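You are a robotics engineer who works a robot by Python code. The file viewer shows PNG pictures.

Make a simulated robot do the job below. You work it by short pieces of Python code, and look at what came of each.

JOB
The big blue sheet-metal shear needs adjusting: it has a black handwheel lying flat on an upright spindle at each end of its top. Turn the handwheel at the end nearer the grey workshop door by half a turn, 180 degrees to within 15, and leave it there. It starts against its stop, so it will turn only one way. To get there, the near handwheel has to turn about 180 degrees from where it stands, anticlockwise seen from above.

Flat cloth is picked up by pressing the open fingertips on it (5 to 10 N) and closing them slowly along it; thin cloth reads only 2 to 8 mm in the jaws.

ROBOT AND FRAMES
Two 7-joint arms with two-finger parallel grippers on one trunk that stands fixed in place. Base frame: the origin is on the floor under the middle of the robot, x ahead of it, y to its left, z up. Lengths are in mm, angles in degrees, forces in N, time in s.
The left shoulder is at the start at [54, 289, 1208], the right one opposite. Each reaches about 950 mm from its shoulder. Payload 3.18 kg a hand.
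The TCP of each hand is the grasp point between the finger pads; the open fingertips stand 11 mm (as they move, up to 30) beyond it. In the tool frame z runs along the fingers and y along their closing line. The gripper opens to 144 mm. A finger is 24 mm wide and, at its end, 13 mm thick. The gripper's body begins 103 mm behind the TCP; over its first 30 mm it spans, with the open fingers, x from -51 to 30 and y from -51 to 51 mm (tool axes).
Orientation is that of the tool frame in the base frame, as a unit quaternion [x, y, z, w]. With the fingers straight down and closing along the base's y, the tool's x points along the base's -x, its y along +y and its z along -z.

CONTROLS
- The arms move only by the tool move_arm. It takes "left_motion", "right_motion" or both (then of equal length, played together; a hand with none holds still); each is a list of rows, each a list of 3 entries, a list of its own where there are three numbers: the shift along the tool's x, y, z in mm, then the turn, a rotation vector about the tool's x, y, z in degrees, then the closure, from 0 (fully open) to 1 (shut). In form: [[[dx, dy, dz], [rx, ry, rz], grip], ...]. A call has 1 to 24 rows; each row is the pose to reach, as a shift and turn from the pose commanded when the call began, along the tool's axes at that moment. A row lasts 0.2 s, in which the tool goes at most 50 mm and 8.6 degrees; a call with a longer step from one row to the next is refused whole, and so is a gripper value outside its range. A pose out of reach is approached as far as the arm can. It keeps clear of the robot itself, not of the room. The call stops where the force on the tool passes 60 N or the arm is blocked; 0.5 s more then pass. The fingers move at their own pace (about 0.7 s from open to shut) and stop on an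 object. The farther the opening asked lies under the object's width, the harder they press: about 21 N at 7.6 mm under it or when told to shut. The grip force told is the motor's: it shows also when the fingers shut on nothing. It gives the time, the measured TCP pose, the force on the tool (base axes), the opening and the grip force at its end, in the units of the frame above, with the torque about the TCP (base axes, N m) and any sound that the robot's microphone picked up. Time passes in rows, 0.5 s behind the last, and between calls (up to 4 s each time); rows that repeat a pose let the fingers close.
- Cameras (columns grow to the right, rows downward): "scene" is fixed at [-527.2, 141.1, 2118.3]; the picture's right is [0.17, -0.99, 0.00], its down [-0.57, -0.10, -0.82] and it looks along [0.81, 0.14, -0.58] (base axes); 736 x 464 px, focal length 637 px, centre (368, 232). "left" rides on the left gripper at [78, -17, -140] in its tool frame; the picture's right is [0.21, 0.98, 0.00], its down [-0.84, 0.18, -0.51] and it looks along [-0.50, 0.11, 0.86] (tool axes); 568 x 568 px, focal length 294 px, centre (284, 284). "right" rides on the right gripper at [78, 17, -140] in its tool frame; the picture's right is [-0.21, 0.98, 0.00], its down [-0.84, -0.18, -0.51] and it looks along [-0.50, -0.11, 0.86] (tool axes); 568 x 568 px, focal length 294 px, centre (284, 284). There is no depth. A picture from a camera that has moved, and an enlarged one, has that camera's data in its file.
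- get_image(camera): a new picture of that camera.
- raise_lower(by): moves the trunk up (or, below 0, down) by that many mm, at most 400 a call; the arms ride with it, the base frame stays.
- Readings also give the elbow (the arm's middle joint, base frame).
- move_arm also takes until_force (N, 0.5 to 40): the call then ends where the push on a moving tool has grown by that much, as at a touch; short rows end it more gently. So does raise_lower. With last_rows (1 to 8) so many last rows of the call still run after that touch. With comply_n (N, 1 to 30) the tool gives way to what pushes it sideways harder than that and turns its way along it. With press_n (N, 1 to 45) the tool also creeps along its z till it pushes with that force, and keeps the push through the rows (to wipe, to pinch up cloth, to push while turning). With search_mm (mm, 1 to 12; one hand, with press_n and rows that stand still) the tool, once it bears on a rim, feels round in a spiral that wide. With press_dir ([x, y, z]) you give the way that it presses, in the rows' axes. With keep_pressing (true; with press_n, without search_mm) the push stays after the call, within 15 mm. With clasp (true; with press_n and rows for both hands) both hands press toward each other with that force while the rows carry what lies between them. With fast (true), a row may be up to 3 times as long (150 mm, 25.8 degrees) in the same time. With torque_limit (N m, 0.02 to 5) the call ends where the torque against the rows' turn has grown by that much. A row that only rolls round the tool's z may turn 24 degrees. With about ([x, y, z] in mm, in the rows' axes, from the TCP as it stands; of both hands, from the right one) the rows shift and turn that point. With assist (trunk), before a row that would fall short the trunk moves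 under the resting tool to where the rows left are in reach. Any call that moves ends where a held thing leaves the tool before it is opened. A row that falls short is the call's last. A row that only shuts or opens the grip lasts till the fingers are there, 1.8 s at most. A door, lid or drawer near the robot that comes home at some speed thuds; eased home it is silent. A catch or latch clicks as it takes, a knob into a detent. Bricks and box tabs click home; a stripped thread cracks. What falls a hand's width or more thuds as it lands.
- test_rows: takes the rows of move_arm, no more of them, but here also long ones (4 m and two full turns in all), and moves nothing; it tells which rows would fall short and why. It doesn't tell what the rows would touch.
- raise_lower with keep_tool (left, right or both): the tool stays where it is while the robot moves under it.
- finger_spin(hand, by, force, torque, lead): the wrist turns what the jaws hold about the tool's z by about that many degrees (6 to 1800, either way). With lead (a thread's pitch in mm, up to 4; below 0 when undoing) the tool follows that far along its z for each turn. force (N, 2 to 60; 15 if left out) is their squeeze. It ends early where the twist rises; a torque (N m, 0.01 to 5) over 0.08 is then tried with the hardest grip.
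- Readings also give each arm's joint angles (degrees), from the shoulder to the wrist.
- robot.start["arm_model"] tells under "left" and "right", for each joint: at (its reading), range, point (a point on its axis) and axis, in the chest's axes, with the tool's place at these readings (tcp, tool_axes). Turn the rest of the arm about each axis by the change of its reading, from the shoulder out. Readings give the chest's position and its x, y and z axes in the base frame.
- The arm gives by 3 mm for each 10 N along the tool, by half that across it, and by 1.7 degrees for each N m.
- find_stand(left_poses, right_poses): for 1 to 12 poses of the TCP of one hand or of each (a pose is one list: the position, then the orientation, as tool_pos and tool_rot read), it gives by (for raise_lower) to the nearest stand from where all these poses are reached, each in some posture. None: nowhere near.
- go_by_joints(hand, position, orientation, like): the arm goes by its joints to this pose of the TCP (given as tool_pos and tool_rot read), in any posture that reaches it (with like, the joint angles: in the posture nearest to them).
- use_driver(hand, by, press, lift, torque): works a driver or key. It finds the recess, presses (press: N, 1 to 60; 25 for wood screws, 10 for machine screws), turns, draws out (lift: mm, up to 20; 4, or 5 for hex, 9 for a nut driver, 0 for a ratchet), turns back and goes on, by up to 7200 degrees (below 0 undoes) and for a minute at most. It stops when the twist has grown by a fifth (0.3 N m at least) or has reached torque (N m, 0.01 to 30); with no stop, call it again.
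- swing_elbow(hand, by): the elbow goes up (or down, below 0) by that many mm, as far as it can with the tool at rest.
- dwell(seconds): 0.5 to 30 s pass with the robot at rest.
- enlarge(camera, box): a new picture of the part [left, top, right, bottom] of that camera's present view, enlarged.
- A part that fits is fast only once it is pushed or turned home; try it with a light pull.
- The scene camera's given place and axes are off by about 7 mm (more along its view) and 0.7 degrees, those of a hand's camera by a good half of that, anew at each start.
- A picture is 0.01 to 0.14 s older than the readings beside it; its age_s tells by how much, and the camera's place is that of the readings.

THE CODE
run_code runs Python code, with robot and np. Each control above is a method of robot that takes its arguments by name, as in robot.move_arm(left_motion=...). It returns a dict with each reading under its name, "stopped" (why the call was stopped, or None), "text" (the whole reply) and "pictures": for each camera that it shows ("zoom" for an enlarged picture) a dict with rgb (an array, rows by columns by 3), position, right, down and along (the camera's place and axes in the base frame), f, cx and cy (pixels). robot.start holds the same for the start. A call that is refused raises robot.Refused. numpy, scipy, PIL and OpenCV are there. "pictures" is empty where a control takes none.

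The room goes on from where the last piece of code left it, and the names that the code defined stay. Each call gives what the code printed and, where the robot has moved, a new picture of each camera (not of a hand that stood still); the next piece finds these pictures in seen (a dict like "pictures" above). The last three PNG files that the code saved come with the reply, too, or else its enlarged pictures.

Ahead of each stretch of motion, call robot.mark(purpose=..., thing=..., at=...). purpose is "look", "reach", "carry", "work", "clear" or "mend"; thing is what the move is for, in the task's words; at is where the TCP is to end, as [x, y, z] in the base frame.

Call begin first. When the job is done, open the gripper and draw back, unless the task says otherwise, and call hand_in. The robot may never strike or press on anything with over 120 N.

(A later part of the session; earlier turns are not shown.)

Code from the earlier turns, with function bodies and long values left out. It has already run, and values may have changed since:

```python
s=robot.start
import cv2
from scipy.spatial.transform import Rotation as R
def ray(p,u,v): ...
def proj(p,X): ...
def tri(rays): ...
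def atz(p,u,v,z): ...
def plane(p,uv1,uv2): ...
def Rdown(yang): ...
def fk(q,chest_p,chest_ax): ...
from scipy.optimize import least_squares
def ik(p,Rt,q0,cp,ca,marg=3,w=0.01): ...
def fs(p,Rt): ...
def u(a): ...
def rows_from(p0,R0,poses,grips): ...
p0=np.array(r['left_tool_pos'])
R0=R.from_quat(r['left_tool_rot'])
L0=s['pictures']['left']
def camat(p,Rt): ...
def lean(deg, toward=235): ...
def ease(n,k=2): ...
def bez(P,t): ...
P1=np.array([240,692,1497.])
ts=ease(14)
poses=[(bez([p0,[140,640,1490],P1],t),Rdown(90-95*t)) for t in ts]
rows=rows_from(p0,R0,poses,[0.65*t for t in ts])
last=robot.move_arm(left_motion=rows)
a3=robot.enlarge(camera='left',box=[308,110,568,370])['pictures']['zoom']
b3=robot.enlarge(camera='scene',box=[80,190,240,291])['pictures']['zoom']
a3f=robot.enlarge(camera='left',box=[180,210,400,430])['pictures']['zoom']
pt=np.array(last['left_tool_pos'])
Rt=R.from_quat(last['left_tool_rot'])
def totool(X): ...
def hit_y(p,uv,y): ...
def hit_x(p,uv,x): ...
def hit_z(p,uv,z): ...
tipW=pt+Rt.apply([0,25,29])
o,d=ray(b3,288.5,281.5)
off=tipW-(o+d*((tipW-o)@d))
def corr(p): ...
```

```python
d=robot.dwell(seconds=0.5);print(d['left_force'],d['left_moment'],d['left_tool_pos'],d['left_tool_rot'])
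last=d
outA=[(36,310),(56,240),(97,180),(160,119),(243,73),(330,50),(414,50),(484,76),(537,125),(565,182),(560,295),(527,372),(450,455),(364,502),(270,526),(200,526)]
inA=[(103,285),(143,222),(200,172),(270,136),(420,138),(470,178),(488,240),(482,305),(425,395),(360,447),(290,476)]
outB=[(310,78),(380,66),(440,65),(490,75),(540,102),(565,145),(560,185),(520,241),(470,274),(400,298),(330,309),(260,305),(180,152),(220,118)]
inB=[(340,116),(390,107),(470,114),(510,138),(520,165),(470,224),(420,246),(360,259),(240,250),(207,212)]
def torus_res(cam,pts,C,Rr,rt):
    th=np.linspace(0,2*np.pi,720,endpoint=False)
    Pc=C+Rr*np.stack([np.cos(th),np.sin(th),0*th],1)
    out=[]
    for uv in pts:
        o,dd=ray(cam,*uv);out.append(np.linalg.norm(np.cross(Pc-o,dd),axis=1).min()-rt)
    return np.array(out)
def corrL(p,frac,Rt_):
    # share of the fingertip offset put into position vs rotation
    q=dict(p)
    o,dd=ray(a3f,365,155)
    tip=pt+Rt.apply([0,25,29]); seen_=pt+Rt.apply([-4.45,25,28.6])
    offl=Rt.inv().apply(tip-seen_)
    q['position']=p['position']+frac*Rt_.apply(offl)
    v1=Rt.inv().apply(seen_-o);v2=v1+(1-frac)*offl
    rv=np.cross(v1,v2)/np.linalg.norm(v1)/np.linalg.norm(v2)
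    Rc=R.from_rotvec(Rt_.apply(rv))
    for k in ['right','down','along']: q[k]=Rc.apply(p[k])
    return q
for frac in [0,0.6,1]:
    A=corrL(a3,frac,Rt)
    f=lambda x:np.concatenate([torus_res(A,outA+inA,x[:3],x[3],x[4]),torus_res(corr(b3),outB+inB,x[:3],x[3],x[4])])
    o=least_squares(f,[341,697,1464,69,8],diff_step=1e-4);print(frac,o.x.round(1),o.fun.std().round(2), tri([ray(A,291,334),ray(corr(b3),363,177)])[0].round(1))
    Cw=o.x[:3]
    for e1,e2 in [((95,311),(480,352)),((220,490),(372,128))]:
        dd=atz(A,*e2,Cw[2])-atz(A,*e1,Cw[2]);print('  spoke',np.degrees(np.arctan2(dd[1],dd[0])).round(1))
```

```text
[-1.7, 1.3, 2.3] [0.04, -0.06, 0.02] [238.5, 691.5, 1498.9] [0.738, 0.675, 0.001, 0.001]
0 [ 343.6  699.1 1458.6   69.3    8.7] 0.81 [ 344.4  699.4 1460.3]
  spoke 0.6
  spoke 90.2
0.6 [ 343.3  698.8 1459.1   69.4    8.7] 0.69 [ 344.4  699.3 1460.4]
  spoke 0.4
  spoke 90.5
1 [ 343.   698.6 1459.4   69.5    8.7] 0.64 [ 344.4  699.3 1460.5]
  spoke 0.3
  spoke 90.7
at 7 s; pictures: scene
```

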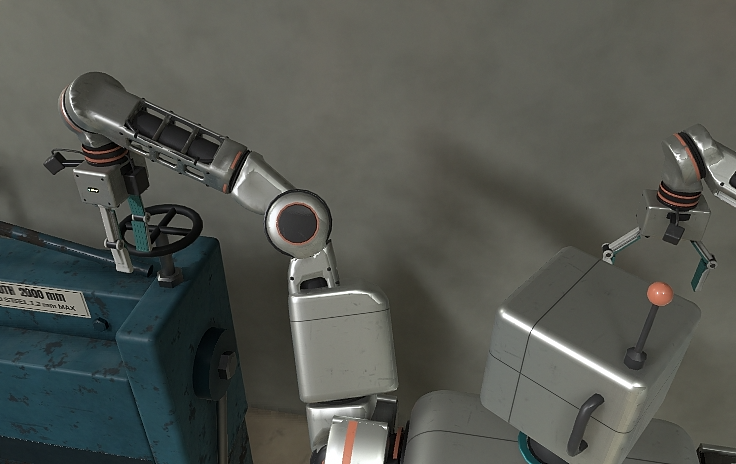

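```python
C=np.array([342.7,698.6,1461.]);Rr=69.2
G=C+Rr*u(135);h=8
pc=P1.copy();Rc=Rdown(-5)
poses=[(P1+[10,12,14],Rdown(-15)),(G+[0,0,50],Rdown(-45)),(G+[0,0,h],Rdown(-45))]
rows=rows_from(pc,Rc,poses,[0.72]*3)
for ang in range(145,316,10):
    rows+=rows_from(pc,Rc,[(C+Rr*u(ang)+[0,0,h],Rdown(ang+180))],[1])
rows+=rows_from(pc,Rc,[(C+Rr*u(315)+[0,0,55],Rdown(315+180))],[0.72])
print(len(rows),robot.test_rows(left_motion=rows)['text'])
cp=np.array(last['chest position']);ca=last['chest axes']
q=np.array(last['left_joint angles'])
for p,Rq in poses+[(C+Rr*u(t)+[0,0,h],Rdown(t+180)) for t in range(165,316,30)]+[(C+Rr*u(315)+[0,0,55],Rdown(135))]:
    q,e1,e2=ik(p,Rq,q,cp,ca);print(q.round(0),round(e1,1),round(e2,1),fk(q,cp,ca)[2][3].round(0))
```

```text
22 left hand would fall short: row 2 (row 2: joint 6 at its end (1 is at the shoulder); short by 8.0 mm and 4.0 degrees; another posture of the arm reaches the last pose; with assist the robot looks for a place from which the rows are in reach)
[154.  15.  84.  49. -34. 153. -72.] 0.0 0.0 [ 196.  415. 1597.]
[162.  30. 123.  27. -71. 161. -89.] 4.1 1.5 [ 159.  493. 1569.]
[167.  28. 127.  41. -59. 139. -67.] 0.0 0.0 [ 138.  480. 1585.]
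[167.  18. 115.  55. -42. 130. -37.] 0.0 0.0 [ 139.  427. 1613.]
[162.   9. 105.  64. -30. 127. -12.] 0.0 0.0 [ 165.  377. 1622.]
[154.   4.  95.  68. -21. 131.  10.] 0.0 0.0 [ 210.  341. 1611.]
[145.   2.  86.  67. -17. 141.  30.] 0.0 0.0 [ 256.  330. 1586.]
[138.   4.  78.  61. -18. 155.  49.] 0.0 0.0 [ 289.  345. 1558.]
[137.  10.  80.  51. -20. 161.  79.] 0.0 0.0 [ 288.  378. 1549.]
[157.  21. 135.  32. -69. 161. 106.] 0.4 0.2 [ 198.  441. 1584.]
at 7 s; pictures: scene
```

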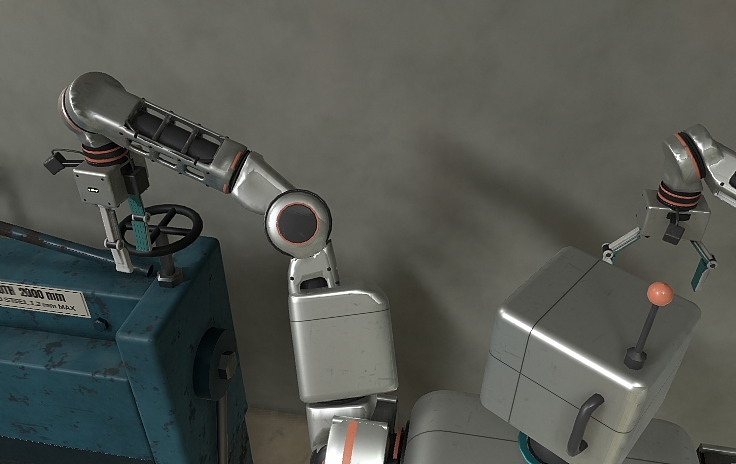

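```python
def wheel_pts(C,rot=0):
    th=np.arange(0,360,2);P=[C+Rr*u(t) for t in th]
    for k in range(4):
        P+=[C+rr*u(rot+90*k) for rr in np.arange(0,69,2)]
    return np.array(P)
def clearance(p,Rq,op,W):
    Q=Rq.inv().apply(W-p);best=1e9
    for sg in [1,-1]:
        cen=np.array([0,sg*(op/2+7),-20]);hs=np.array([12,7,49.5])
        best=min(best,np.linalg.norm(np.maximum(np.abs(Q-cen)-hs,0),axis=1).min()-8.7)
    return best
W=wheel_pts(C)
def approach(ln,n=8,ztip=1476):
    T0=P1+[0,0,-29];T1=np.array([G[0],G[1],ztip])
    out=[];ts=ease(n)
    for t in ts:
        tip=bez([T0,T0+[-2,4,24],T1+[-14,-14,10],T1],t)
        Rq=lean(ln*min(1,t*1.25),240)*Rdown(-5-40*t)
        out.append((tip-Rq.apply([0,0,29]),Rq))
    return out,[0.65+0.07*t for t in ts]
for ln in [4,6,8,10]:
    poses,gr=approach(ln)
    rows=rows_from(pc,Rc,poses,gr)
    rows+=rows_from(pc,Rc,[(G+[0,0,h],Rdown(-45))],[0.72])
    for ang in range(150,316,15):
        rows+=rows_from(pc,Rc,[(C+Rr*u(ang)+[0,0,h],Rdown(ang+180))],[1])
    rows+=rows_from(pc,Rc,[(C+Rr*u(315)+[0,0,55],lean(8,225)*Rdown(315+180))],[0.72])
    print(ln,len(rows),robot.test_rows(left_motion=rows)['text'])
    print([round(clearance(p,Rq,144*(1-g),W),1) for (p,Rq),g in zip(poses,gr)])
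```

```text
4 22 every row is in reach
[np.float64(1.5), np.float64(7.4), np.float64(12.6), np.float64(14.2), np.float64(12.8), np.float64(11.4), np.float64(11.8), np.float64(12.3)]
6 22 every row is in reach
[np.float64(1.6), np.float64(7.4), np.float64(12.5), np.float64(14.1), np.float64(12.4), np.float64(10.9), np.float64(11.4), np.float64(11.9)]
8 22 every row is in reach
[np.float64(1.6), np.float64(7.4), np.float64(12.4), np.float64(13.9), np.float64(12.0), np.float64(10.4), np.float64(11.0), np.float64(11.5)]
10 22 every row is in reach
[np.float64(1.6), np.float64(7.4), np.float64(12.4), np.float64(13.7), np.float64(11.6), np.float64(10.0), np.float64(10.6), np.float64(11.2)]
at 7 s; pictures: scene
```

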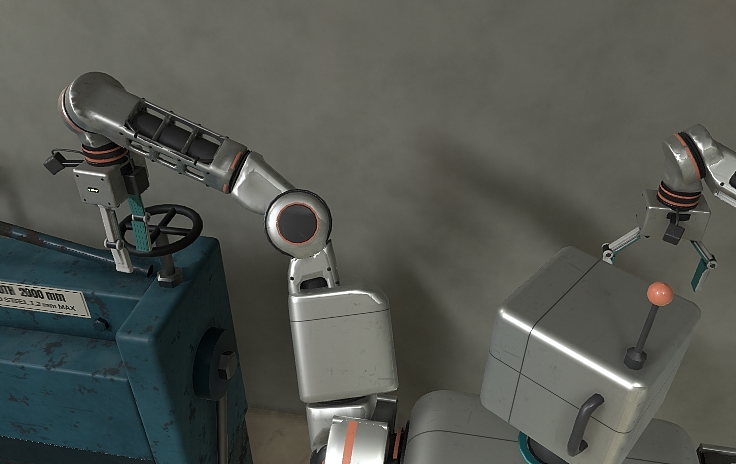

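```python
poses,gr=approach(6)
robot.mark(purpose='reach',thing='near handwheel',at=poses[-1][0].round(1).tolist())
last=robot.move_arm(left_motion=rows_from(pc,Rc,poses,gr))
pc,Rc=poses[-1]
print(pc,Rc.as_quat());print(last['text'])
a4=robot.enlarge(camera='left',box=[200,20,568,388])['pictures']['zoom']
b4=robot.enlarge(camera='scene',box=[80,180,240,281])['pictures']['zoom']
```

```text
[ 292.25254802  744.90658442 1504.84113497] [ 0.92261339  0.38215898  0.04152091 -0.03186011]
clock: 8.6
left_tool_pos: [292.1, 744.6, 1504.9]
left_tool_rot: [0.923, 0.382, 0.04, -0.033]
left_force: [-0.4, 0.4, -0.8]
left_moment: [0.01, 0.01, 0.03]
left_opening: 41.4
left_finger_force: 0.1
left_joint angles: [154.3, 19.8, 90.6, 41.6, -24.6, 141.4, -85.5]
left_elbow: [196.9, 441.4, 1585.5]
right_tool_pos: [440.8, -188.7, 1391.3]
right_tool_rot: [0.0, 1.0, 0.0, -0.001]
right_force: [0.3, 1.5, 0.2]
right_moment: [-0.01, 0.05, -0.02]
right_opening: 143.3
right_finger_force: 0.0
right_joint angles: [140.3, 32.0, -101.3, 90.7, -96.5, 133.4, -168.8]
right_elbow: [262.2, -455.8, 1532.7]
left joints allow a turn about the tool's z of: [100.0, -280.0]
trunk travel left (down, up): [-368.0, 2.0]
chest position: [29.8, -0.9, 1287.5]
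chest axes: [[1.0, 0.0, -0.0024], [0.0, 1.0, -0.0001], [0.0024, 0.0001, 1.0]]
at 9 s; pictures: scene, left, 066_zoom.png, 067_zoom.png
```

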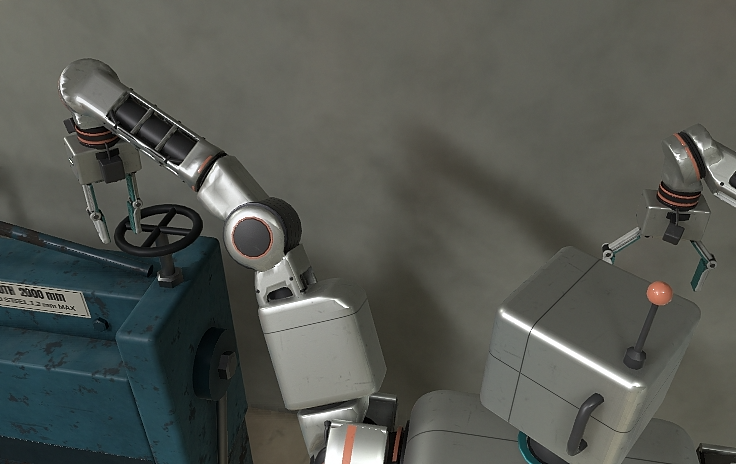

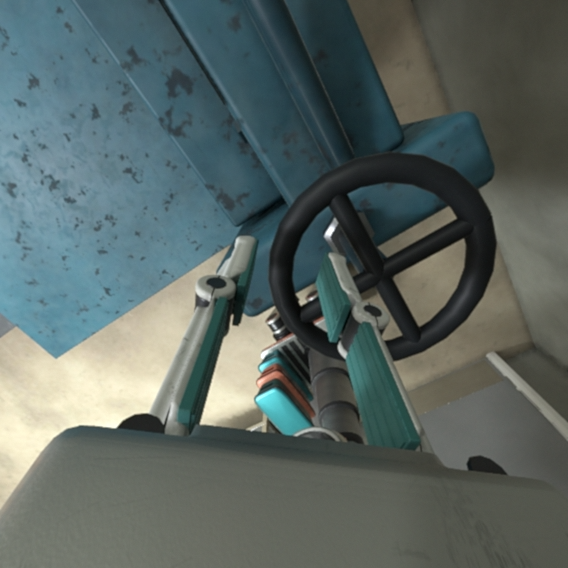

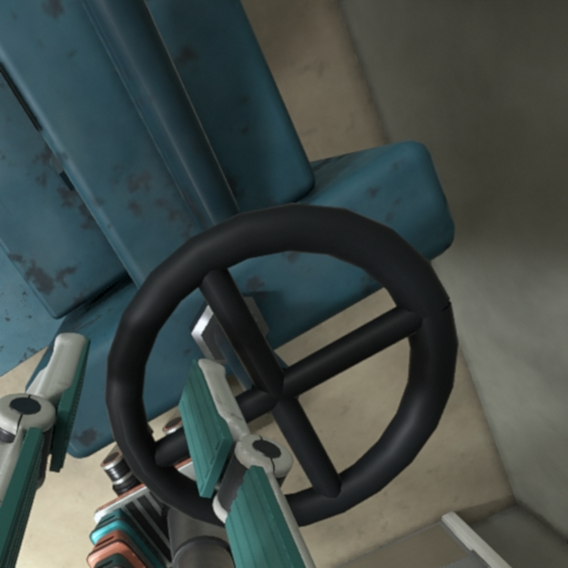

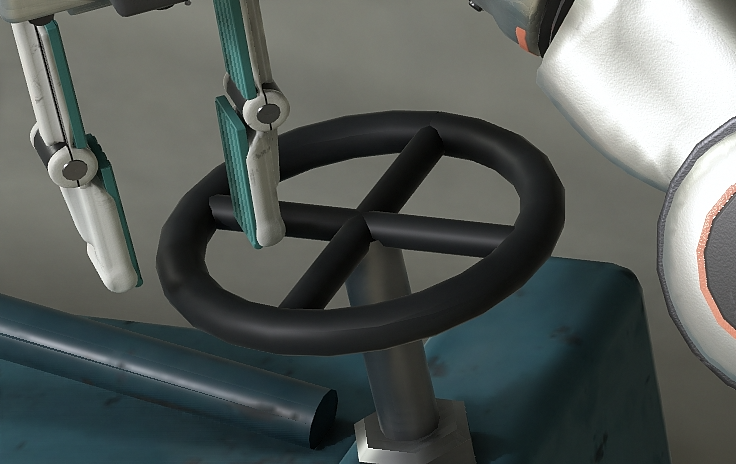

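```python
Rt4=R.from_quat(last['left_tool_rot']);pt4=np.array(last['left_tool_pos'])
out4=[(106,370),(121,315),(150,274),(190,239),(238,214),(290,204),(342,209),(392,229),(430,262),(451,305),(458,350),(451,395),(433,440),(400,474),(355,505),(310,523),(110,420),(124,457)]
in4=[(143,385),(155,337),(180,302),(260,255),(298,250),(335,256),(370,274),(410,360),(402,400),(380,440),(355,463),(146,425)]
outB4=[(157,255),(170,212),(200,178),(320,121),(400,111),(460,114),(520,136),(556,175),(564,215),(540,265),(480,314),(420,339),(340,355),(260,351),(200,330),(165,295)]
inB4=[(206,255),(320,168),(380,155),(470,161),(510,183),(520,210),(470,270),(420,291),(360,305),(250,300),(220,283)]
for frac in [0,0.6,1]:
    A=corrL(a3,frac,Rt);A4=corrL(a4,frac,Rt4)
    f=lambda x:np.concatenate([torus_res(A,outA+inA,x[:3],x[3],x[4]),torus_res(A4,out4+in4,x[:3],x[3],x[4]),torus_res(corr(b4),outB4+inB4,x[:3],x[3],x[4])])
    o=least_squares(f,[341,697,1464,69,8],diff_step=1e-4);print(frac,o.x.round(1),o.fun.std().round(2))
    f=lambda x:np.concatenate([torus_res(A,outA+inA,x[:3],x[3],x[4]),torus_res(A4,out4+in4,x[:3],x[3],x[4])])
    o=least_squares(f,[341,697,1464,69,8],diff_step=1e-4);print('  hand only',o.x.round(1),o.fun.std().round(2))
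    for e1,e2 in [((165,452),(410,319)),((328,487),(214,279))]:
        dd=atz(A4,*e2,1461)-atz(A4,*e1,1461);print('  spoke',np.degrees(np.arctan2(dd[1],dd[0])).round(1))
print(Rt4.inv().apply(a4['position']-pt4))
```

```text
0 [ 342.9  698.8 1459.2   69.1    8.6] 0.69
  hand only [ 342.9  698.7 1458.5   69.2    8.5] 0.64
  spoke -0.5
  spoke 89.9
0.6 [ 342.6  698.5 1459.6   69.2    8.6] 0.59
  hand only [ 342.6  698.4 1459.1   69.4    8.5] 0.57
  spoke -0.3
  spoke 89.8
1 [ 342.5  698.4 1459.9   69.3    8.6] 0.55
  hand only [ 342.5  698.2 1459.4   69.5    8.5] 0.55
  spoke -0.3
  spoke 89.7
[  75.75285275  -16.70488535 -139.84542218]
at 9 s; pictures: none, as the robot has not moved
```

```python
C=np.array([342.6,698.5,1460.]);h=7
G=C+Rr*u(135)+[0,0,h]
T0=pc+Rc.apply([0,0,29]);T1=G+[0,0,-29]
poses=[]
for t in ease(5,1):
    Rq=lean(6*(1-t),240)*Rdown(-45)
    poses.append((T0+(T1-T0)*t-Rq.apply([0,0,29]),Rq))
poses.append(poses[-1])
rows=rows_from(pc,Rc,poses,[0.72]*5+[1])
print(robot.test_rows(left_motion=rows)['text'])
robot.mark(purpose='reach',thing='near handwheel',at=G.round(1).tolist())
last=robot.move_arm(left_motion=rows)
pc,Rc=poses[-1]
print(pc,Rc.as_quat());print(last['text'])
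a5=robot.enlarge(camera='left',box=[168,50,568,450])['pictures']['zoom']
b5=robot.enlarge(camera='scene',box=[80,180,240,281])['pictures']['zoom']
```

```text
every row is in reach
[ 293.66821074  747.43178926 1467.        ] [0.92387953 0.38268343 0.         0.        ]
clock: 10.7
left_tool_pos: [289.8, 750.3, 1466.2]
left_tool_rot: [0.924, 0.383, 0.0, -0.002]
left_force: [-3.5, 4.2, 0.7]
left_moment: [-0.03, 0.09, -0.01]
left_opening: 18.7
left_finger_force: 20.7
left_joint angles: [151.9, 22.1, 92.2, 43.5, -26.9, 143.0, -87.6]
left_elbow: [207.1, 456.9, 1571.3]
right_tool_pos: [440.8, -187.9, 1391.9]
right_tool_rot: [0.0, 1.0, 0.0, -0.001]
right_force: [0.1, 0.0, 0.8]
right_moment: [-0.04, 0.01, -0.01]
right_opening: 143.3
right_finger_force: 0.1
right_joint angles: [140.3, 31.9, -101.3, 90.7, -96.5, 133.4, -168.9]
right_elbow: [262.2, -455.8, 1532.7]
left joints allow a turn about the tool's z of: [100.0, -280.0]
trunk travel left (down, up): [-368.0, 2.0]
chest position: [30.9, 0.3, 1286.8]
chest axes: [[1.0, 0.0, -0.0021], [0.0, 1.0, -0.0005], [0.0021, 0.0005, 1.0]]
at 11 s; pictures: scene, left, 071_zoom.png, 072_zoom.png
```

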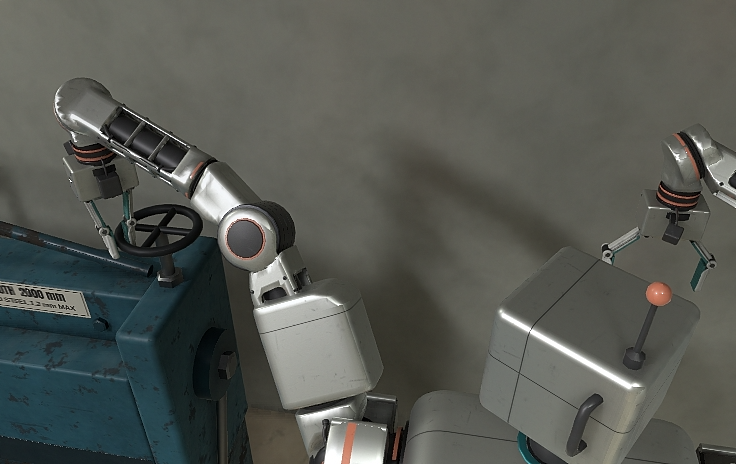

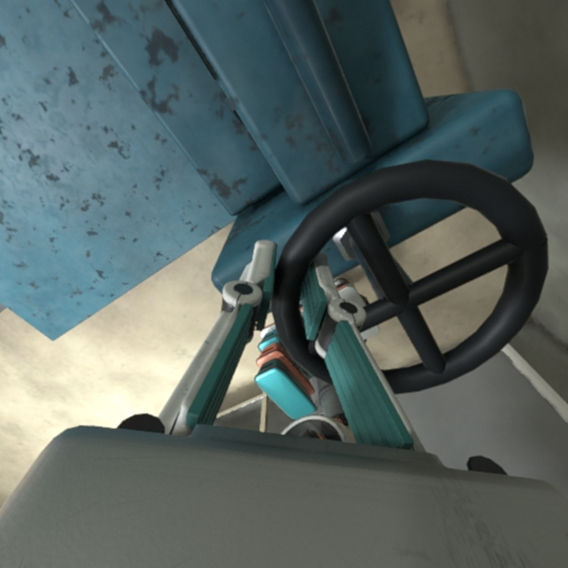

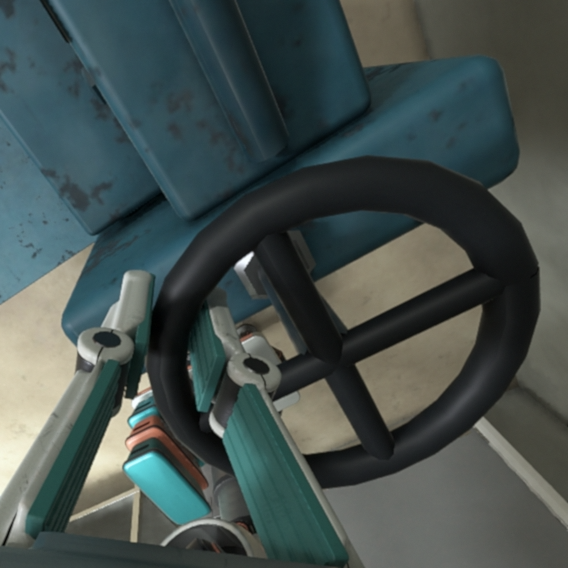

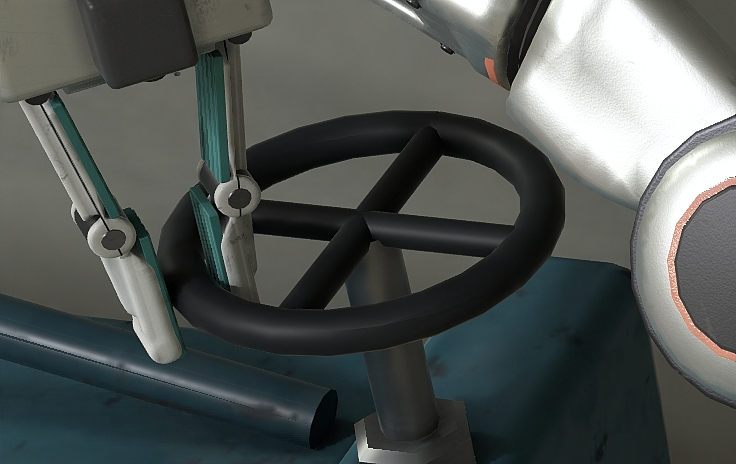

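```python
pt5=np.array(last['left_tool_pos']);Rt5=R.from_quat(last['left_tool_rot']);g5=last
print(Rt5.inv().apply(a5['position']-pt5))
pf,rf,_=fk(last['left_joint angles'],np.array(last['chest position']),last['chest axes']);print(pf)
for i in range(3):
    im=robot.get_image(camera='left');print(im['pictures']['left']['position'],im['pictures']['left']['along'])
L5=im['pictures']['left']
a5f=robot.enlarge(camera='left',box=[210,210,380,380])['pictures']['zoom']
# hinge disc centres
def disc(p,uv,r):
    g=cv2.cvtColor(p['rgb'],cv2.COLOR_RGB2GRAY).astype(float)
    x0,y0=int(uv[0]-r),int(uv[1]-r);sub=g[y0:y0+2*r+1,x0:x0+2*r+1]
    th=(sub[r,r]+np.percentile(sub,80))/2
    m=(sub<th).astype(np.uint8)
    k=max(3,int(r*0.35))|1
    m=cv2.morphologyEx(m,cv2.MORPH_OPEN,cv2.getStructuringElement(cv2.MORPH_ELLIPSE,(k,k)))
    n,lab=cv2.connectedComponents(m);ys,xs=np.nonzero(lab==lab[r,r])
    return (round(xs.mean()+x0,2),round(ys.mean()+y0,2)),len(xs)
for p,uvs,r_ in [(L0,[(60,284),(502,358)],20),(a3f,[(72,184),(523,265)],36),(a4,[(26,406),(266,449)],21),(a5,[(105,339),(255,366)],21),(a5f,[(107,261),(459,325)],45)]:
    print([disc(p,uv,r_) for uv in uvs],p['f'],p['cx'],p['cy'])
```

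```text
[  75.73845916  -14.4763349  -138.73165295]
[ 291.85539974  748.63335326 1465.28800806]
[ 333.3  813.6 1605.1] [-0.2742 -0.4264 -0.862 ]
[ 333.3  813.6 1605.1] [-0.2742 -0.4264 -0.862 ]
[ 333.3  813.6 1605.1] [-0.2742 -0.4264 -0.862 ]
[((np.float64(59.4), np.float64(283.85)), 307), ((np.float64(501.04), np.float64(357.68)), 163)] 293.8 284.0 284.0
[((np.float64(72.87), np.float64(184.01)), 1188), ((np.float64(524.05), np.float64(264.45)), 955)] 758.5 268.5 191.1
[((np.float64(24.95), np.float64(405.45)), 458), ((np.float64(266.76), np.float64(448.31)), 351)] 453.5 129.7 407.5
[((np.float64(106.95), np.float64(338.87)), 356), ((np.float64(256.11), np.float64(365.25)), 295)] 417.2 164.7 332.3
[((np.float64(111.71), np.float64(263.47)), 1994), ((np.float64(463.5), np.float64(325.71)), 1732)] 981.6 247.2 247.2
at 11 s; pictures: 077_zoom.png
```

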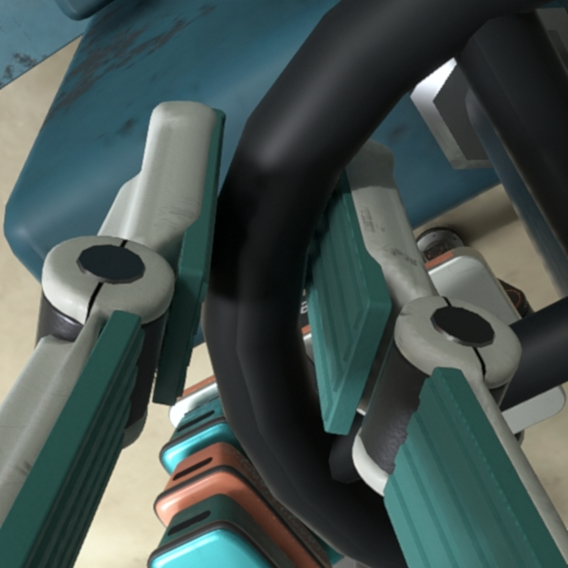

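```python
nomR=np.stack([Rt5.inv().apply(L5[k]) for k in ['right','down','along']],1)
nomR=R.concatenate([R.from_matrix(np.stack([Rq.inv().apply(p[k]) for k in ['right','down','along']],1)) for p,Rq in [(L0,R.from_quat(s['left_tool_rot'])),(a3,Rt),(a4,Rt4),(a5,Rt5)]]).mean()
nomP=np.array([78,-17,-140.])
def toolcam(p,x):
    Rm=(R.from_rotvec(np.radians(x[3:6]))*nomR).as_matrix()
    return dict(position=nomP+x[:3],right=Rm[:,0],down=Rm[:,1],along=Rm[:,2],f=p['f'],cx=p['cx']-0.5,cy=p['cy']-0.5)
def worldcam(p,x,pp,Rq):
    c=toolcam(p,x)
    for k in ['right','down','along']: c[k]=Rq.apply(c[k])
    c['position']=pp+Rq.apply(c['position']);return c
def tcp_avg(p,pp,Rq): return (pp+p['position']-Rq.apply(nomP))/2
discs=[(L0,(59.4,283.85),(501.0,357.7),143.9),(a3f,(72.9,184.0),(524.0,264.5),50.1),(a4,(24.95,405.45),(266.8,448.3),41.4),(a5f,(111.7,263.5),(463.5,325.7),18.7)]
out5=[(150,335),(165,280),(198,234),(245,194),(303,167),(366,156),(428,162),(484,187),(522,226),(539,275),(537,325),(519,374),(487,416),(443,452),(392,476),(335,487),(152,385),(172,427)]
in5=[(190,335),(203,298),(230,262),(312,221),(360,212),(405,216),(443,235),(482,318),(471,360),(446,398),(412,426),(340,451)]
views=[(a3,outA+inA,tcp_avg(a3,pt,Rt),Rt),(a4,out4+in4,tcp_avg(a4,pt4,Rt4),Rt4),(a5,out5+in5,tcp_avg(a5,pt5,Rt5),Rt5)]
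def f(x):
    res=[x[:3]/3,x[3:6]/0.35]
    Cw=x[6:9];Rw,rw=x[9],x[10];x0,c0=x[11],x[12];zs=x[13:17];zt=x[17];wd=x[18];dp=x[19:28].reshape(3,3)
    for (p,u1,u2,op),zz in zip(discs,zs):
        c=toolcam(p,x);sc=293.8/p['f']/0.7
        res+=[(proj(c,[x0,-op/2-c0,zz])-u1)*sc,(proj(c,[x0,op/2+c0,zz])-u2)*sc]
    c=toolcam(a3f,x);sc=293.8/a3f['f']/1.2
    res+=[(proj(c,[wd,25,zt])-(378,113))*sc,(proj(c,[-wd,25,zt])-(352,195))*sc,(proj(c,[wd,-25,zt])-(187,74))*sc,[(wd-11.5)/0.5,(zt-28)/2]]
    for (p,pts,pp,Rq),d_ in zip(views,dp):
        res+=[torus_res(worldcam(p,x,pp+d_,Rq),pts,Cw,Rw,rw)/0.5,d_/1.2]
    res+=[[(np.linalg.norm((views[2][2]+dp[2]-Cw)[:2])-(Rw-0.6))/0.5]]
    return np.concatenate(res)
x0=np.array([0,0,0,0,0,0,341,700,1460,69,8.6,14,15,-45,-30,-30,-30,29,11.5]+[0]*9,float)
o=least_squares(f,x0,x_scale=1,diff_step=None)
print(o.x.round(2),o.fun.std());print(o.fun[:32].round(1),o.fun[-1])
xc=o.x.copy()
t5=views[2][2]+xc[25:28];print('tcp',t5,'centre in tool',Rt5.inv().apply(xc[6:9]-t5))
```

```text
[ 5.31000e+00 -2.63000e+00 -5.54000e+00  2.60000e-01  4.70000e-01
  2.10000e-01  3.40390e+02  7.02900e+02  1.46616e+03  6.88800e+01
  8.41000e+00  1.67100e+01  1.41300e+01 -5.60800e+01 -3.73800e+01
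 -3.73700e+01 -3.81900e+01  3.03600e+01  1.18700e+01  1.15000e+00
  3.80000e-01 -1.80000e-01 -5.90000e-01 -1.50000e-01 -2.90000e-01
 -5.60000e-01 -2.40000e-01  4.70000e-01] 1.0495437264727407
[ 1.8 -0.9 -1.8  0.7  1.3  0.6  0.9 -1.   1.6  0.4 -2.4 -0.1 -1.9  0.
  0.9  0.3 -0.7  0.3 -0.3 -0.1 -0.1  0.1  1.8  0.3  2.2 -0.6  0.3  0.5
  0.7  1.2 -0.8  1. ] 0.18079872218481796
tcp [ 289.33159589  748.37413594 1466.02556244] centre in tool [ 3.91392039 68.26142493 -0.3851138 ]
at 11 s; pictures: none, as the robot has not moved
```

```python
np.set_printoptions(suppress=True,linewidth=150)
def scam(p,y):
    q=dict(p);q['position']=p['position']+y[:3];Rq=R.from_rotvec(np.radians(y[3:6]))
    for k in ['right','down','along']: q[k]=Rq.apply(p[k])
    q['cx']=p['cx']-.5;q['cy']=p['cy']-.5
    return q
sd=[(b3,(189,254),(314,128),50.1),(b4,(72,169),(268,113),41.4),(b5,(114,240),(239,199),18.7)]
def f2(x):
    res=[f(x[:28])];y=x[28:34];res+=[y[:3]/6,y[3:]/0.6]
    dp=x[19:28].reshape(3,3)
    for (p,u1,u2,op),(_,_,pp,Rq),d_,zz in zip(sd,views,dp,x[14:17]):
        c=scam(p,y)
        res+=[(proj(c,pp+d_+Rq.apply([-x[11],-op/2-x[12],zz]))-u1)/2,(proj(c,pp+d_+Rq.apply([-x[11],op/2+x[12],zz]))-u2)/2]
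    res+=[torus_res(scam(b4,y),outB4+inB4,x[6:9],x[9],x[10])/0.5]
    return np.concatenate(res)
o=least_squares(f2,np.concatenate([xc,np.zeros(6)]),loss='soft_l1')
xc2=o.x.copy();print(xc2.round(2),o.fun.std())
t5=views[2][2]+xc2[25:28];print('tcp',t5,'centre in tool',Rt5.inv().apply(xc2[6:9]-t5))
print('touch gap',(views[0][2]+xc2[19:22])[2]-xc2[17]-(xc2[8]+xc2[10]))
```

```text
[   2.52   -2.81   -1.82    0.18    0.54    0.19  339.61  700.04 1460.77   69.44    8.62   13.88   14.3   -52.17  -33.33  -33.3   -34.17   29.07
   11.66   -0.51    0.62   -0.4    -0.04   -0.54    0.15    0.46   -0.21    0.1     2.24    4.57    4.22    0.28   -0.06    0.88] 1.0599474115023764
tcp [ 290.35392713  748.40168146 1465.65647745] centre in tool [ 0.59103976 69.04541478  4.6347461 ]
touch gap -1.022504118340521
at 11 s; pictures: none, as the robot has not moved
```

```python
C=np.array([339.7,700.0,1460.8])
start=np.array([290.6,748.5,1466.5])
poses=[]
for i,t in enumerate(ease(24)):
    Rz=R.from_rotvec([0,0,np.radians(180*t)])
    st=start+(pc-start)*max(0,1-(i+1)/3)
    poses.append((C+Rz.apply(st-C),Rz*Rc))
rows=rows_from(pc,Rc,poses,[1]*24)
for row,t in zip(rows,ease(24)): row[1]=[0.,0.,float(-180*t)]
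tr=robot.test_rows(left_motion=rows)['text'];print(tr,rows[11],rows[-1])
if tr.startswith('every row'):
    robot.mark(purpose='work',thing='near handwheel',at=poses[-1][0].round(1).tolist())
    last=robot.move_arm(left_motion=rows,until_force=30)
    print(poses[-1][0],poses[-1][1].as_quat());print(last['stopped']);print(last['text'])
    a6=robot.enlarge(camera='left',box=[168,50,568,450])['pictures']['zoom']
    b6=robot.enlarge(camera='scene',box=[80,180,240,281])['pictures']['zoom']
```

```text
every row is in reach [[-70.0035713374682, 66.51299423149104, 0.5], [0.0, 0.0, -90.0], 1.0] [[-0.5656854249493314, 135.1023520065862, 0.5], [0.0, 0.0, -180.0], 1.0]
[ 388.8  651.5 1466.5] [-0.38268343  0.92387953  0.          0.        ]
None
clock: 20.6
left_tool_pos: [388.1, 650.2, 1465.3]
left_tool_rot: [-0.379, 0.925, -0.002, -0.003]
left_force: [-0.9, -1.0, 0.3]
left_moment: [-0.09, 0.07, -0.22]
left_opening: 18.7
left_finger_force: 21.0
left_joint angles: [140.6, 8.6, 87.5, 52.2, -18.2, 150.7, 90.2]
left_elbow: [276.6, 374.8, 1562.0]
right_tool_pos: [440.9, -189.8, 1392.7]
right_tool_rot: [0.0, 1.0, 0.0, -0.001]
right_force: [0.1, -0.3, 0.4]
right_moment: [0.0, -0.02, 0.0]
right_opening: 143.3
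right_finger_force: 0.0
right_joint angles: [140.2, 32.0, -101.2, 90.8, -96.5, 133.3, -168.7]
right_elbow: [264.8, -456.1, 1531.6]
left joints allow a turn about the tool's z of: [300.0, -90.0]
trunk travel left (down, up): [-368.0, 2.0]
chest position: [31.3, -0.2, 1287.3]
chest axes: [[1.0, 0.0, -0.0023], [0.0, 1.0, 0.0001], [0.0023, -0.0001, 1.0]]
at 21 s; pictures: scene, left, 080_zoom.png, 081_zoom.png
```

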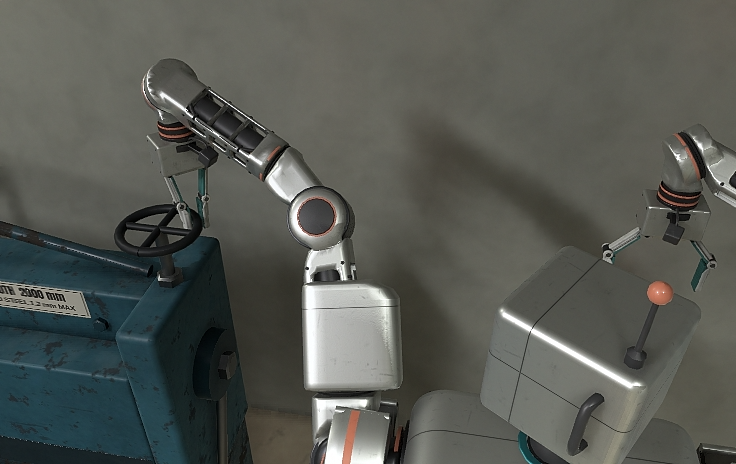

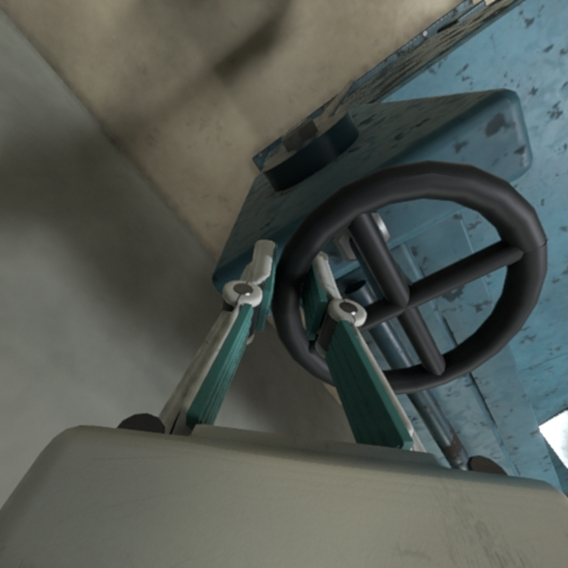

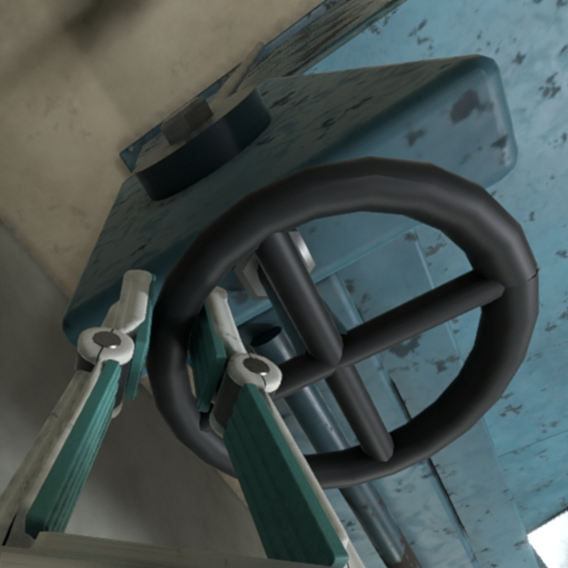

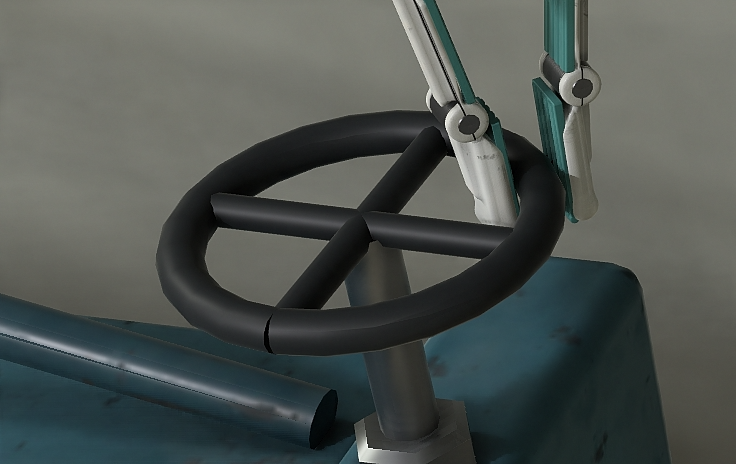

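```python
pc,Rc=poses[-1]
W=wheel_pts(C,-1)
T0=pc+[0,0,-29];T1=np.array([345,525,1490.])
ps=[(pc,Rc)];gr=[0.72]
ts=ease(11)
for t in ts:
    tip=bez([T0,T0+[0,0,45],T0+[0,0,62],T0+[-5,-25,62],T1],t)
    Rq=lean(8*min(1,t*2.5),228)*Rc
    ps.append((tip-Rq.apply([0,0,29]),Rq));gr.append(0.72*float(np.clip((1-t)/0.5,0,1)))
cl=[round(float(clearance(p,Rq,144*(1-g),W)),1) for (p,Rq),g in zip(ps,gr)]
print(cl,[p.round(0).tolist() for p,_ in ps],np.round(gr,2))
rows=rows_from(pc,Rc,ps,gr)
tr=robot.test_rows(left_motion=rows)['text'];print(tr)
if tr.startswith('every row') and min(cl)>5:
    robot.mark(purpose='clear',thing='near handwheel',at=ps[-1][0].round(1).tolist())
    last=robot.move_arm(left_motion=rows);pc,Rc=ps[-1]
    print(last['stopped']);print(last['text'])
    b7=robot.enlarge(camera='scene',box=[80,180,240,281])['pictures']['zoom']
```

```text
[6.6, 6.7, 6.9, 9.8, 15.3, 19.1, 22.4, 23.8, 24.3, 26.8, 37.2, 47.3] [[389.0, 652.0, 1466.0], [389.0, 651.0, 1473.0], [388.0, 651.0, 1484.0], [387.0, 649.0, 1499.0], [386.0, 645.0, 1509.0], [383.0, 639.0, 1517.0], [380.0, 629.0, 1522.0], [375.0, 614.0, 1524.0], [368.0, 592.0, 1524.0], [357.0, 562.0, 1522.0], [348.0, 536.0, 1520.0], [342.0, 522.0, 1519.0]] [0.72 0.72 0.72 0.72 0.72 0.72 0.64 0.48 0.32 0.16 0.05 0.  ]
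left hand would fall short: row 8, 9, 10, 11, 12 (row 8: the arm would meet the robot's body; short by 15.0 mm and 0.0 degrees; no clear posture reaches the last pose from here; it does with the tool turned by [-15.0, 0.0, -1.0] degrees about the base axes; with assist the robot looks for a place from which the rows are in reach)
at 21 s; pictures: scene
```

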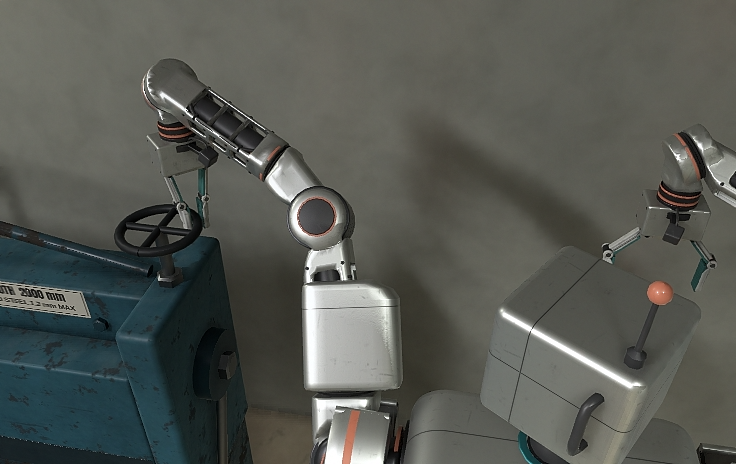

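```python
def retreat(T1,ln,az,dyaw=0):
    T0=pc+[0,0,-29];T1=np.array(T1,float);dxy=(T1-T0)*[1,1,0]
    ps=[(pc,Rc)];gr=[0.72]
    for t in ease(12):
        tip=bez([T0,T0+[0,0,45],T0+[0,0,64],T0+0.15*dxy+[0,0,64],T1],t)
        Rq=lean(ln*min(1,t*2.5),az)*R.from_rotvec([0,0,np.radians(dyaw*max(0,(t-0.35)/0.65))])*Rc
        ps.append((tip-Rq.apply([0,0,29]),Rq));gr.append(0.72*float(np.clip((1-t)/0.5,0,1)))
    return ps,gr
for args in [([180,610,1500],8,228,0),([180,620,1500],8,200,0),([170,620,1500],6,200,-30),([200,590,1500],5,190,0)]:
    ps,gr=retreat(*args)
    print(args,[round(float(clearance(p,Rq,144*(1-g),W)),1) for (p,Rq),g in zip(ps,gr)])
    print(robot.test_rows(left_motion=rows_from(pc,Rc,ps,gr))['text'])
```

```text
([180, 610, 1500], 8, 228, 0) [6.6, 6.7, 6.8, 8.2, 11.9, 16.2, 21.2, 28.2, 27.9, 33.9, 57.2, 80.5, 96.1]
left hand would fall short: row 10, 11, 12, 13 (row 10: the arm would meet the robot's body; short by 34.0 mm and 0.0 degrees; no clear posture reaches the last pose from here; it does with the tool turned by [-15.0, 0.0, -1.0] degrees about the base axes; with assist the robot looks for a place from which the rows are in reach)
([180, 620, 1500], 8, 200, 0) [6.6, 6.7, 6.7, 7.9, 10.8, 14.2, 19.3, 26.1, 24.5, 30.1, 55.0, 76.3, 91.1]
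left hand would fall short: row 11, 12, 13 (row 11: the arm would meet the robot's body; short by 47.0 mm and 0.0 degrees; no clear posture reaches the last pose from here; it does with the tool turned by [-11.0, -11.0, -2.0] degrees about the base axes; with assist the robot looks for a place from which the rows are in reach)
([170, 620, 1500], 6, 200, -30) [6.6, 6.6, 6.7, 7.9, 11.1, 15.2, 20.5, 26.6, 29.4, 30.5, 51.5, 85.4, 106.4]
left hand would fall short: row 11, 12, 13 (row 11: the arm would meet the robot's body; short by 16.0 mm and 1.0 degrees; the last pose is in reach with the trunk moved by -50.0 mm; with assist the robot looks for a place from which the rows are in reach)
([200, 590, 1500], 5, 190, 0) [6.6, 6.6, 6.7, 8.0, 11.5, 15.4, 20.2, 25.7, 25.7, 29.0, 57.7, 88.5, 103.1]
left hand would fall short: row 11, 12, 13 (row 11: the arm would meet the robot's body; short by 31.0 mm and 0.0 degrees; no clear posture reaches the last pose from here; it does with the tool turned by [-11.0, -11.0, -1.0] degrees about the base axes; with assist the robot looks for a place from which the rows are in reach)
at 21 s; pictures: scene
```

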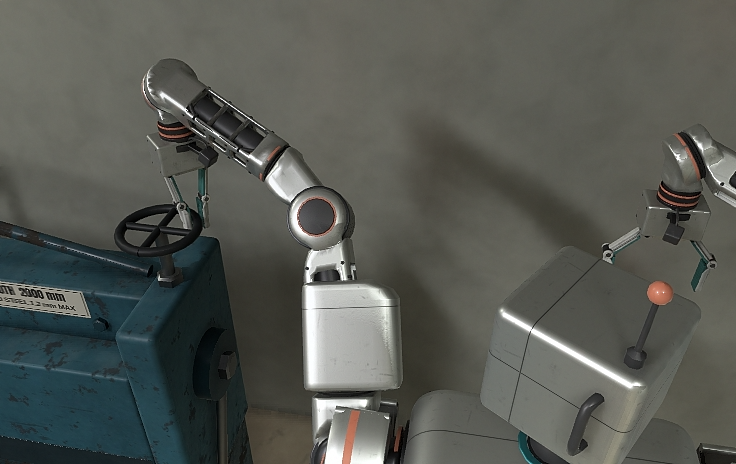

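```python
def retreat2(T1,ln,az,ln_end,dyaw=0):
    T0=pc+[0,0,-29];T1=np.array(T1,float);dxy=(T1-T0)*[1,1,0]
    ps=[(pc,Rc)];gr=[0.72]
    for t in ease(12):
        tip=bez([T0,T0+[0,0,45],T0+[0,0,62],T0+0.15*dxy+[0,0,60],T1],t)
        l=np.interp(t,[0,0.4,1],[0,ln,ln_end])
        Rq=lean(l,az)*R.from_rotvec([0,0,np.radians(dyaw*max(0,(t-0.35)/0.65))])*Rc
        ps.append((tip-Rq.apply([0,0,29]),Rq));gr.append(0.72*float(np.clip((1-t)/0.5,0,1)))
    return ps,gr
for args in [([450,510,1475],8,210,8,0),([430,500,1470],8,190,8,0),([430,500,1470],7,200,4,0),([430,520,1480],8,180,10,0),([420,490,1460],7,200,0,0),([150,680,1485],6,215,0,-30)]:
    ps,gr=retreat2(*args)
    print(args,[round(float(clearance(p,Rq,144*(1-g),W)),1) for (p,Rq),g in zip(ps,gr)])
    print(robot.test_rows(left_motion=rows_from(pc,Rc,ps,gr))['text'])
```

```text
([450, 510, 1475], 8, 210, 8, 0) [6.6, 6.7, 6.8, 8.4, 12.7, 15.3, 17.3, 18.8, 17.6, 16.6, 26.3, 44.7, 57.1]
left hand would fall short: row 10, 11, 12, 13 (row 10: the arm would meet the robot's body; short by 26.0 mm and 0.0 degrees; no clear posture reaches the last pose from here; it does with the tool turned by [-11.0, -11.0, -2.0] degrees about the base axes; with assist the robot looks for a place from which the rows are in reach)
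([430, 500, 1470], 8, 190, 8, 0) [6.6, 6.6, 6.7, 8.2, 12.4, 14.6, 16.3, 17.0, 14.3, 12.2, 23.4, 44.7, 58.3]
left hand would fall short: row 10, 11, 12, 13 (row 10: the arm would meet the robot's body; short by 17.0 mm and 0.0 degrees; the last pose is in reach with the trunk moved by -100.0 mm; with assist the robot looks for a place from which the rows are in reach)
([430, 500, 1470], 7, 200, 4, 0) [6.6, 6.6, 6.8, 8.3, 12.7, 15.2, 17.1, 18.3, 16.7, 14.7, 24.7, 45.2, 58.6]
left hand would fall short: row 10, 11, 12, 13 (row 10: the arm would meet the robot's body; short by 11.0 mm and 0.0 degrees; no clear posture reaches the last pose from here; it does with the tool turned by [-11.0, -11.0, -1.0] degrees about the base axes; with assist the robot looks for a place from which the rows are in reach)
([430, 520, 1480], 8, 180, 10, 0) [6.6, 6.6, 6.7, 8.0, 12.6, 15.1, 17.0, 17.9, 15.8, 11.9, 15.0, 29.6, 40.4]
left hand would fall short: row 11, 12, 13 (row 11: the arm would meet the robot's body; short by 32.0 mm and 0.0 degrees; another posture of the arm reaches the last pose; with assist the robot looks for a place from which the rows are in reach)
([420, 490, 1460], 7, 200, 0, 0) [6.6, 6.6, 6.8, 8.4, 12.6, 14.9, 16.7, 17.5, 15.4, 12.0, 26.8, 50.7, 65.6]
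left hand would fall short: row 10, 11, 12, 13 (row 10: the arm would meet the robot's body; short by 13.0 mm and 1.0 degrees; another posture of the arm reaches the last pose; with assist the robot looks for a place from which the rows are in reach)
([150, 680, 1485], 6, 215, 0, -30) [6.6, 6.7, 6.7, 7.6, 10.5, 14.0, 18.8, 22.6, 23.1, 23.6, 48.6, 83.4, 106.0]
every row is in reach
at 21 s; pictures: scene
```

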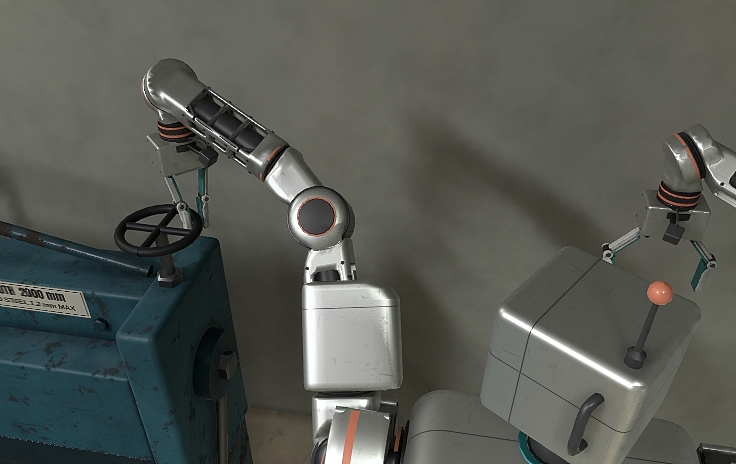

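```python
T0=pc+[0,0,-29];T1=np.array([150,680,1485.]);dxy=(T1-T0)*[1,1,0]
CP=[T0,T0+[0,0,48],T0+[0,0,64],T0+0.12*dxy+[0,0,60],T1]
tt=np.linspace(0,1,400);PP=np.array([bez(CP,t) for t in tt]);SS=np.r_[0,np.cumsum(np.linalg.norm(np.diff(PP,axis=0),axis=1))]
w=np.array([8,14,16,16,18,24,32,36,36,34,26,14.]);tsel=np.interp(np.cumsum(w)/w.sum()*SS[-1],SS,tt)
ps=[(pc,Rc)];gr=[0.72]
for t in tsel:
    Rq=lean(np.interp(t,[0,0.4,1],[0,6,0]),215)*R.from_rotvec([0,0,np.radians(-30*max(0,(t-0.4)/0.6))])*Rc
    ps.append((bez(CP,t)-Rq.apply([0,0,29]),Rq));gr.append(0.72*float(np.clip((1-t)/0.5,0,1)))
cl=[round(float(clearance(p,Rq,144*(1-g),W)),1) for (p,Rq),g in zip(ps,gr)];print(cl)
rows=rows_from(pc,Rc,ps,gr)
tr=robot.test_rows(left_motion=rows)['text'];print(tr)
if tr.startswith('every row') and min(cl)>5:
    robot.mark(purpose='clear',thing='near handwheel',at=ps[-1][0].round(1).tolist())
    last=robot.move_arm(left_motion=rows);pc,Rc=ps[-1]
    print(last['stopped']);print(last['text'])
    b7=robot.enlarge(camera='scene',box=[80,180,240,281])['pictures']['zoom']
```

```text
[6.6, 6.7, 6.6, 11.1, 17.2, 22.6, 24.2, 23.4, 28.4, 45.8, 71.0, 93.3, 106.0]
every row is in reach
None
clock: 24.1
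left_tool_pos: [150.4, 679.0, 1513.1]
left_tool_rot: [-0.131, 0.991, 0.0, 0.001]
left_force: [-0.3, -0.3, 0.2]
left_moment: [0.02, 0.01, 0.01]
left_opening: 143.6
left_finger_force: 0.1
left_joint angles: [161.3, 8.3, 79.4, 64.9, -33.0, 140.5, 46.9]
left_elbow: [156.8, 372.2, 1628.1]
right_tool_pos: [441.1, -189.5, 1392.8]
right_tool_rot: [0.0, 1.0, 0.0, -0.001]
right_force: [-0.3, -0.1, -0.3]
right_moment: [0.01, 0.01, 0.01]
right_opening: 143.3
right_finger_force: 0.1
right_joint angles: [140.3, 32.0, -101.3, 90.8, -96.5, 133.3, -168.8]
right_elbow: [264.8, -456.1, 1531.6]
left joints allow a turn about the tool's z of: [230.0, -160.0]
trunk travel left (down, up): [-368.0, 2.0]
chest position: [31.6, -0.1, 1287.3]
chest axes: [[1.0, 0.0001, -0.0026], [-0.0001, 1.0, 0.0], [0.0026, 0.0, 1.0]]
at 24 s; pictures: scene, left, 099_zoom.png
```

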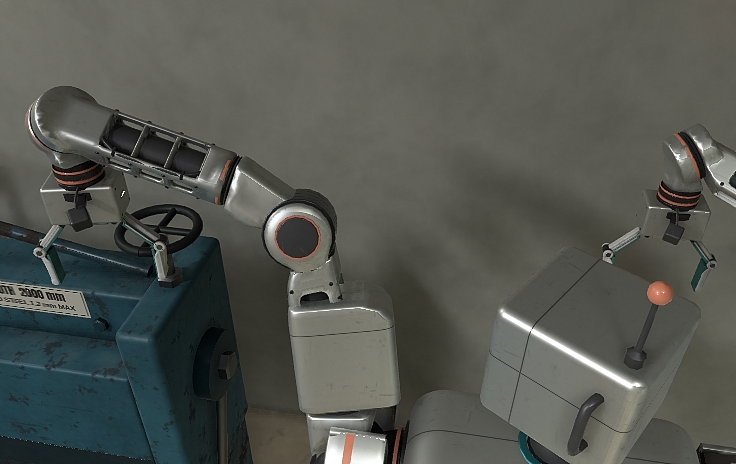

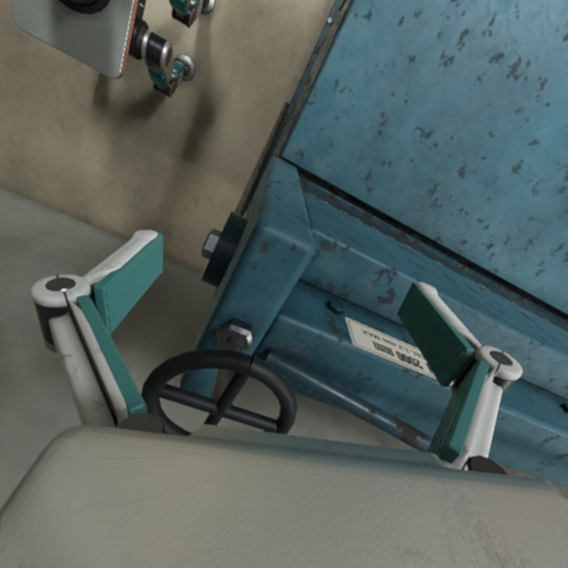

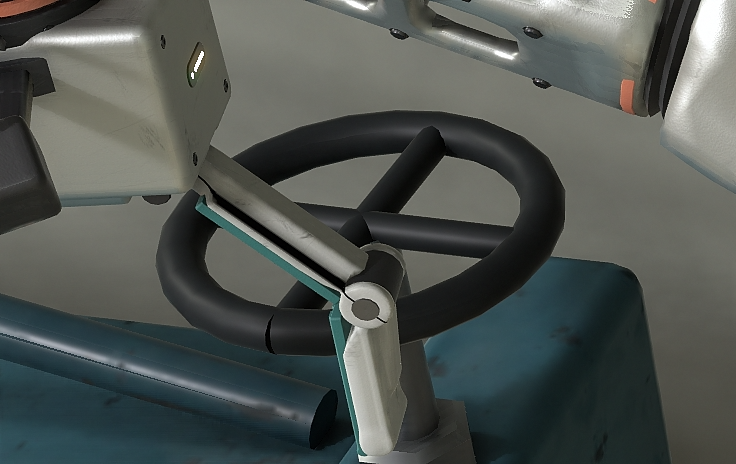

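```python
c0=worldcam(a5,xc2,views[2][2],Rt5)
d0_=atz(c0,535,273,C[2])-C
d1_=atz(scam(b7,xc2[28:34]),270,333,C[2]+3)-C
a0_,a1_=[np.degrees(np.arctan2(d[1],d[0])) for d in (d0_,d1_)]
print(a0_,a1_%360,(a1_-a0_)%360)
```

```text
-4.043680066337853 179.4791306765027 183.52281074284056
at 24 s; pictures: none, as the robot has not moved
```

Request:
hand_in()

```text
Handed in.
```

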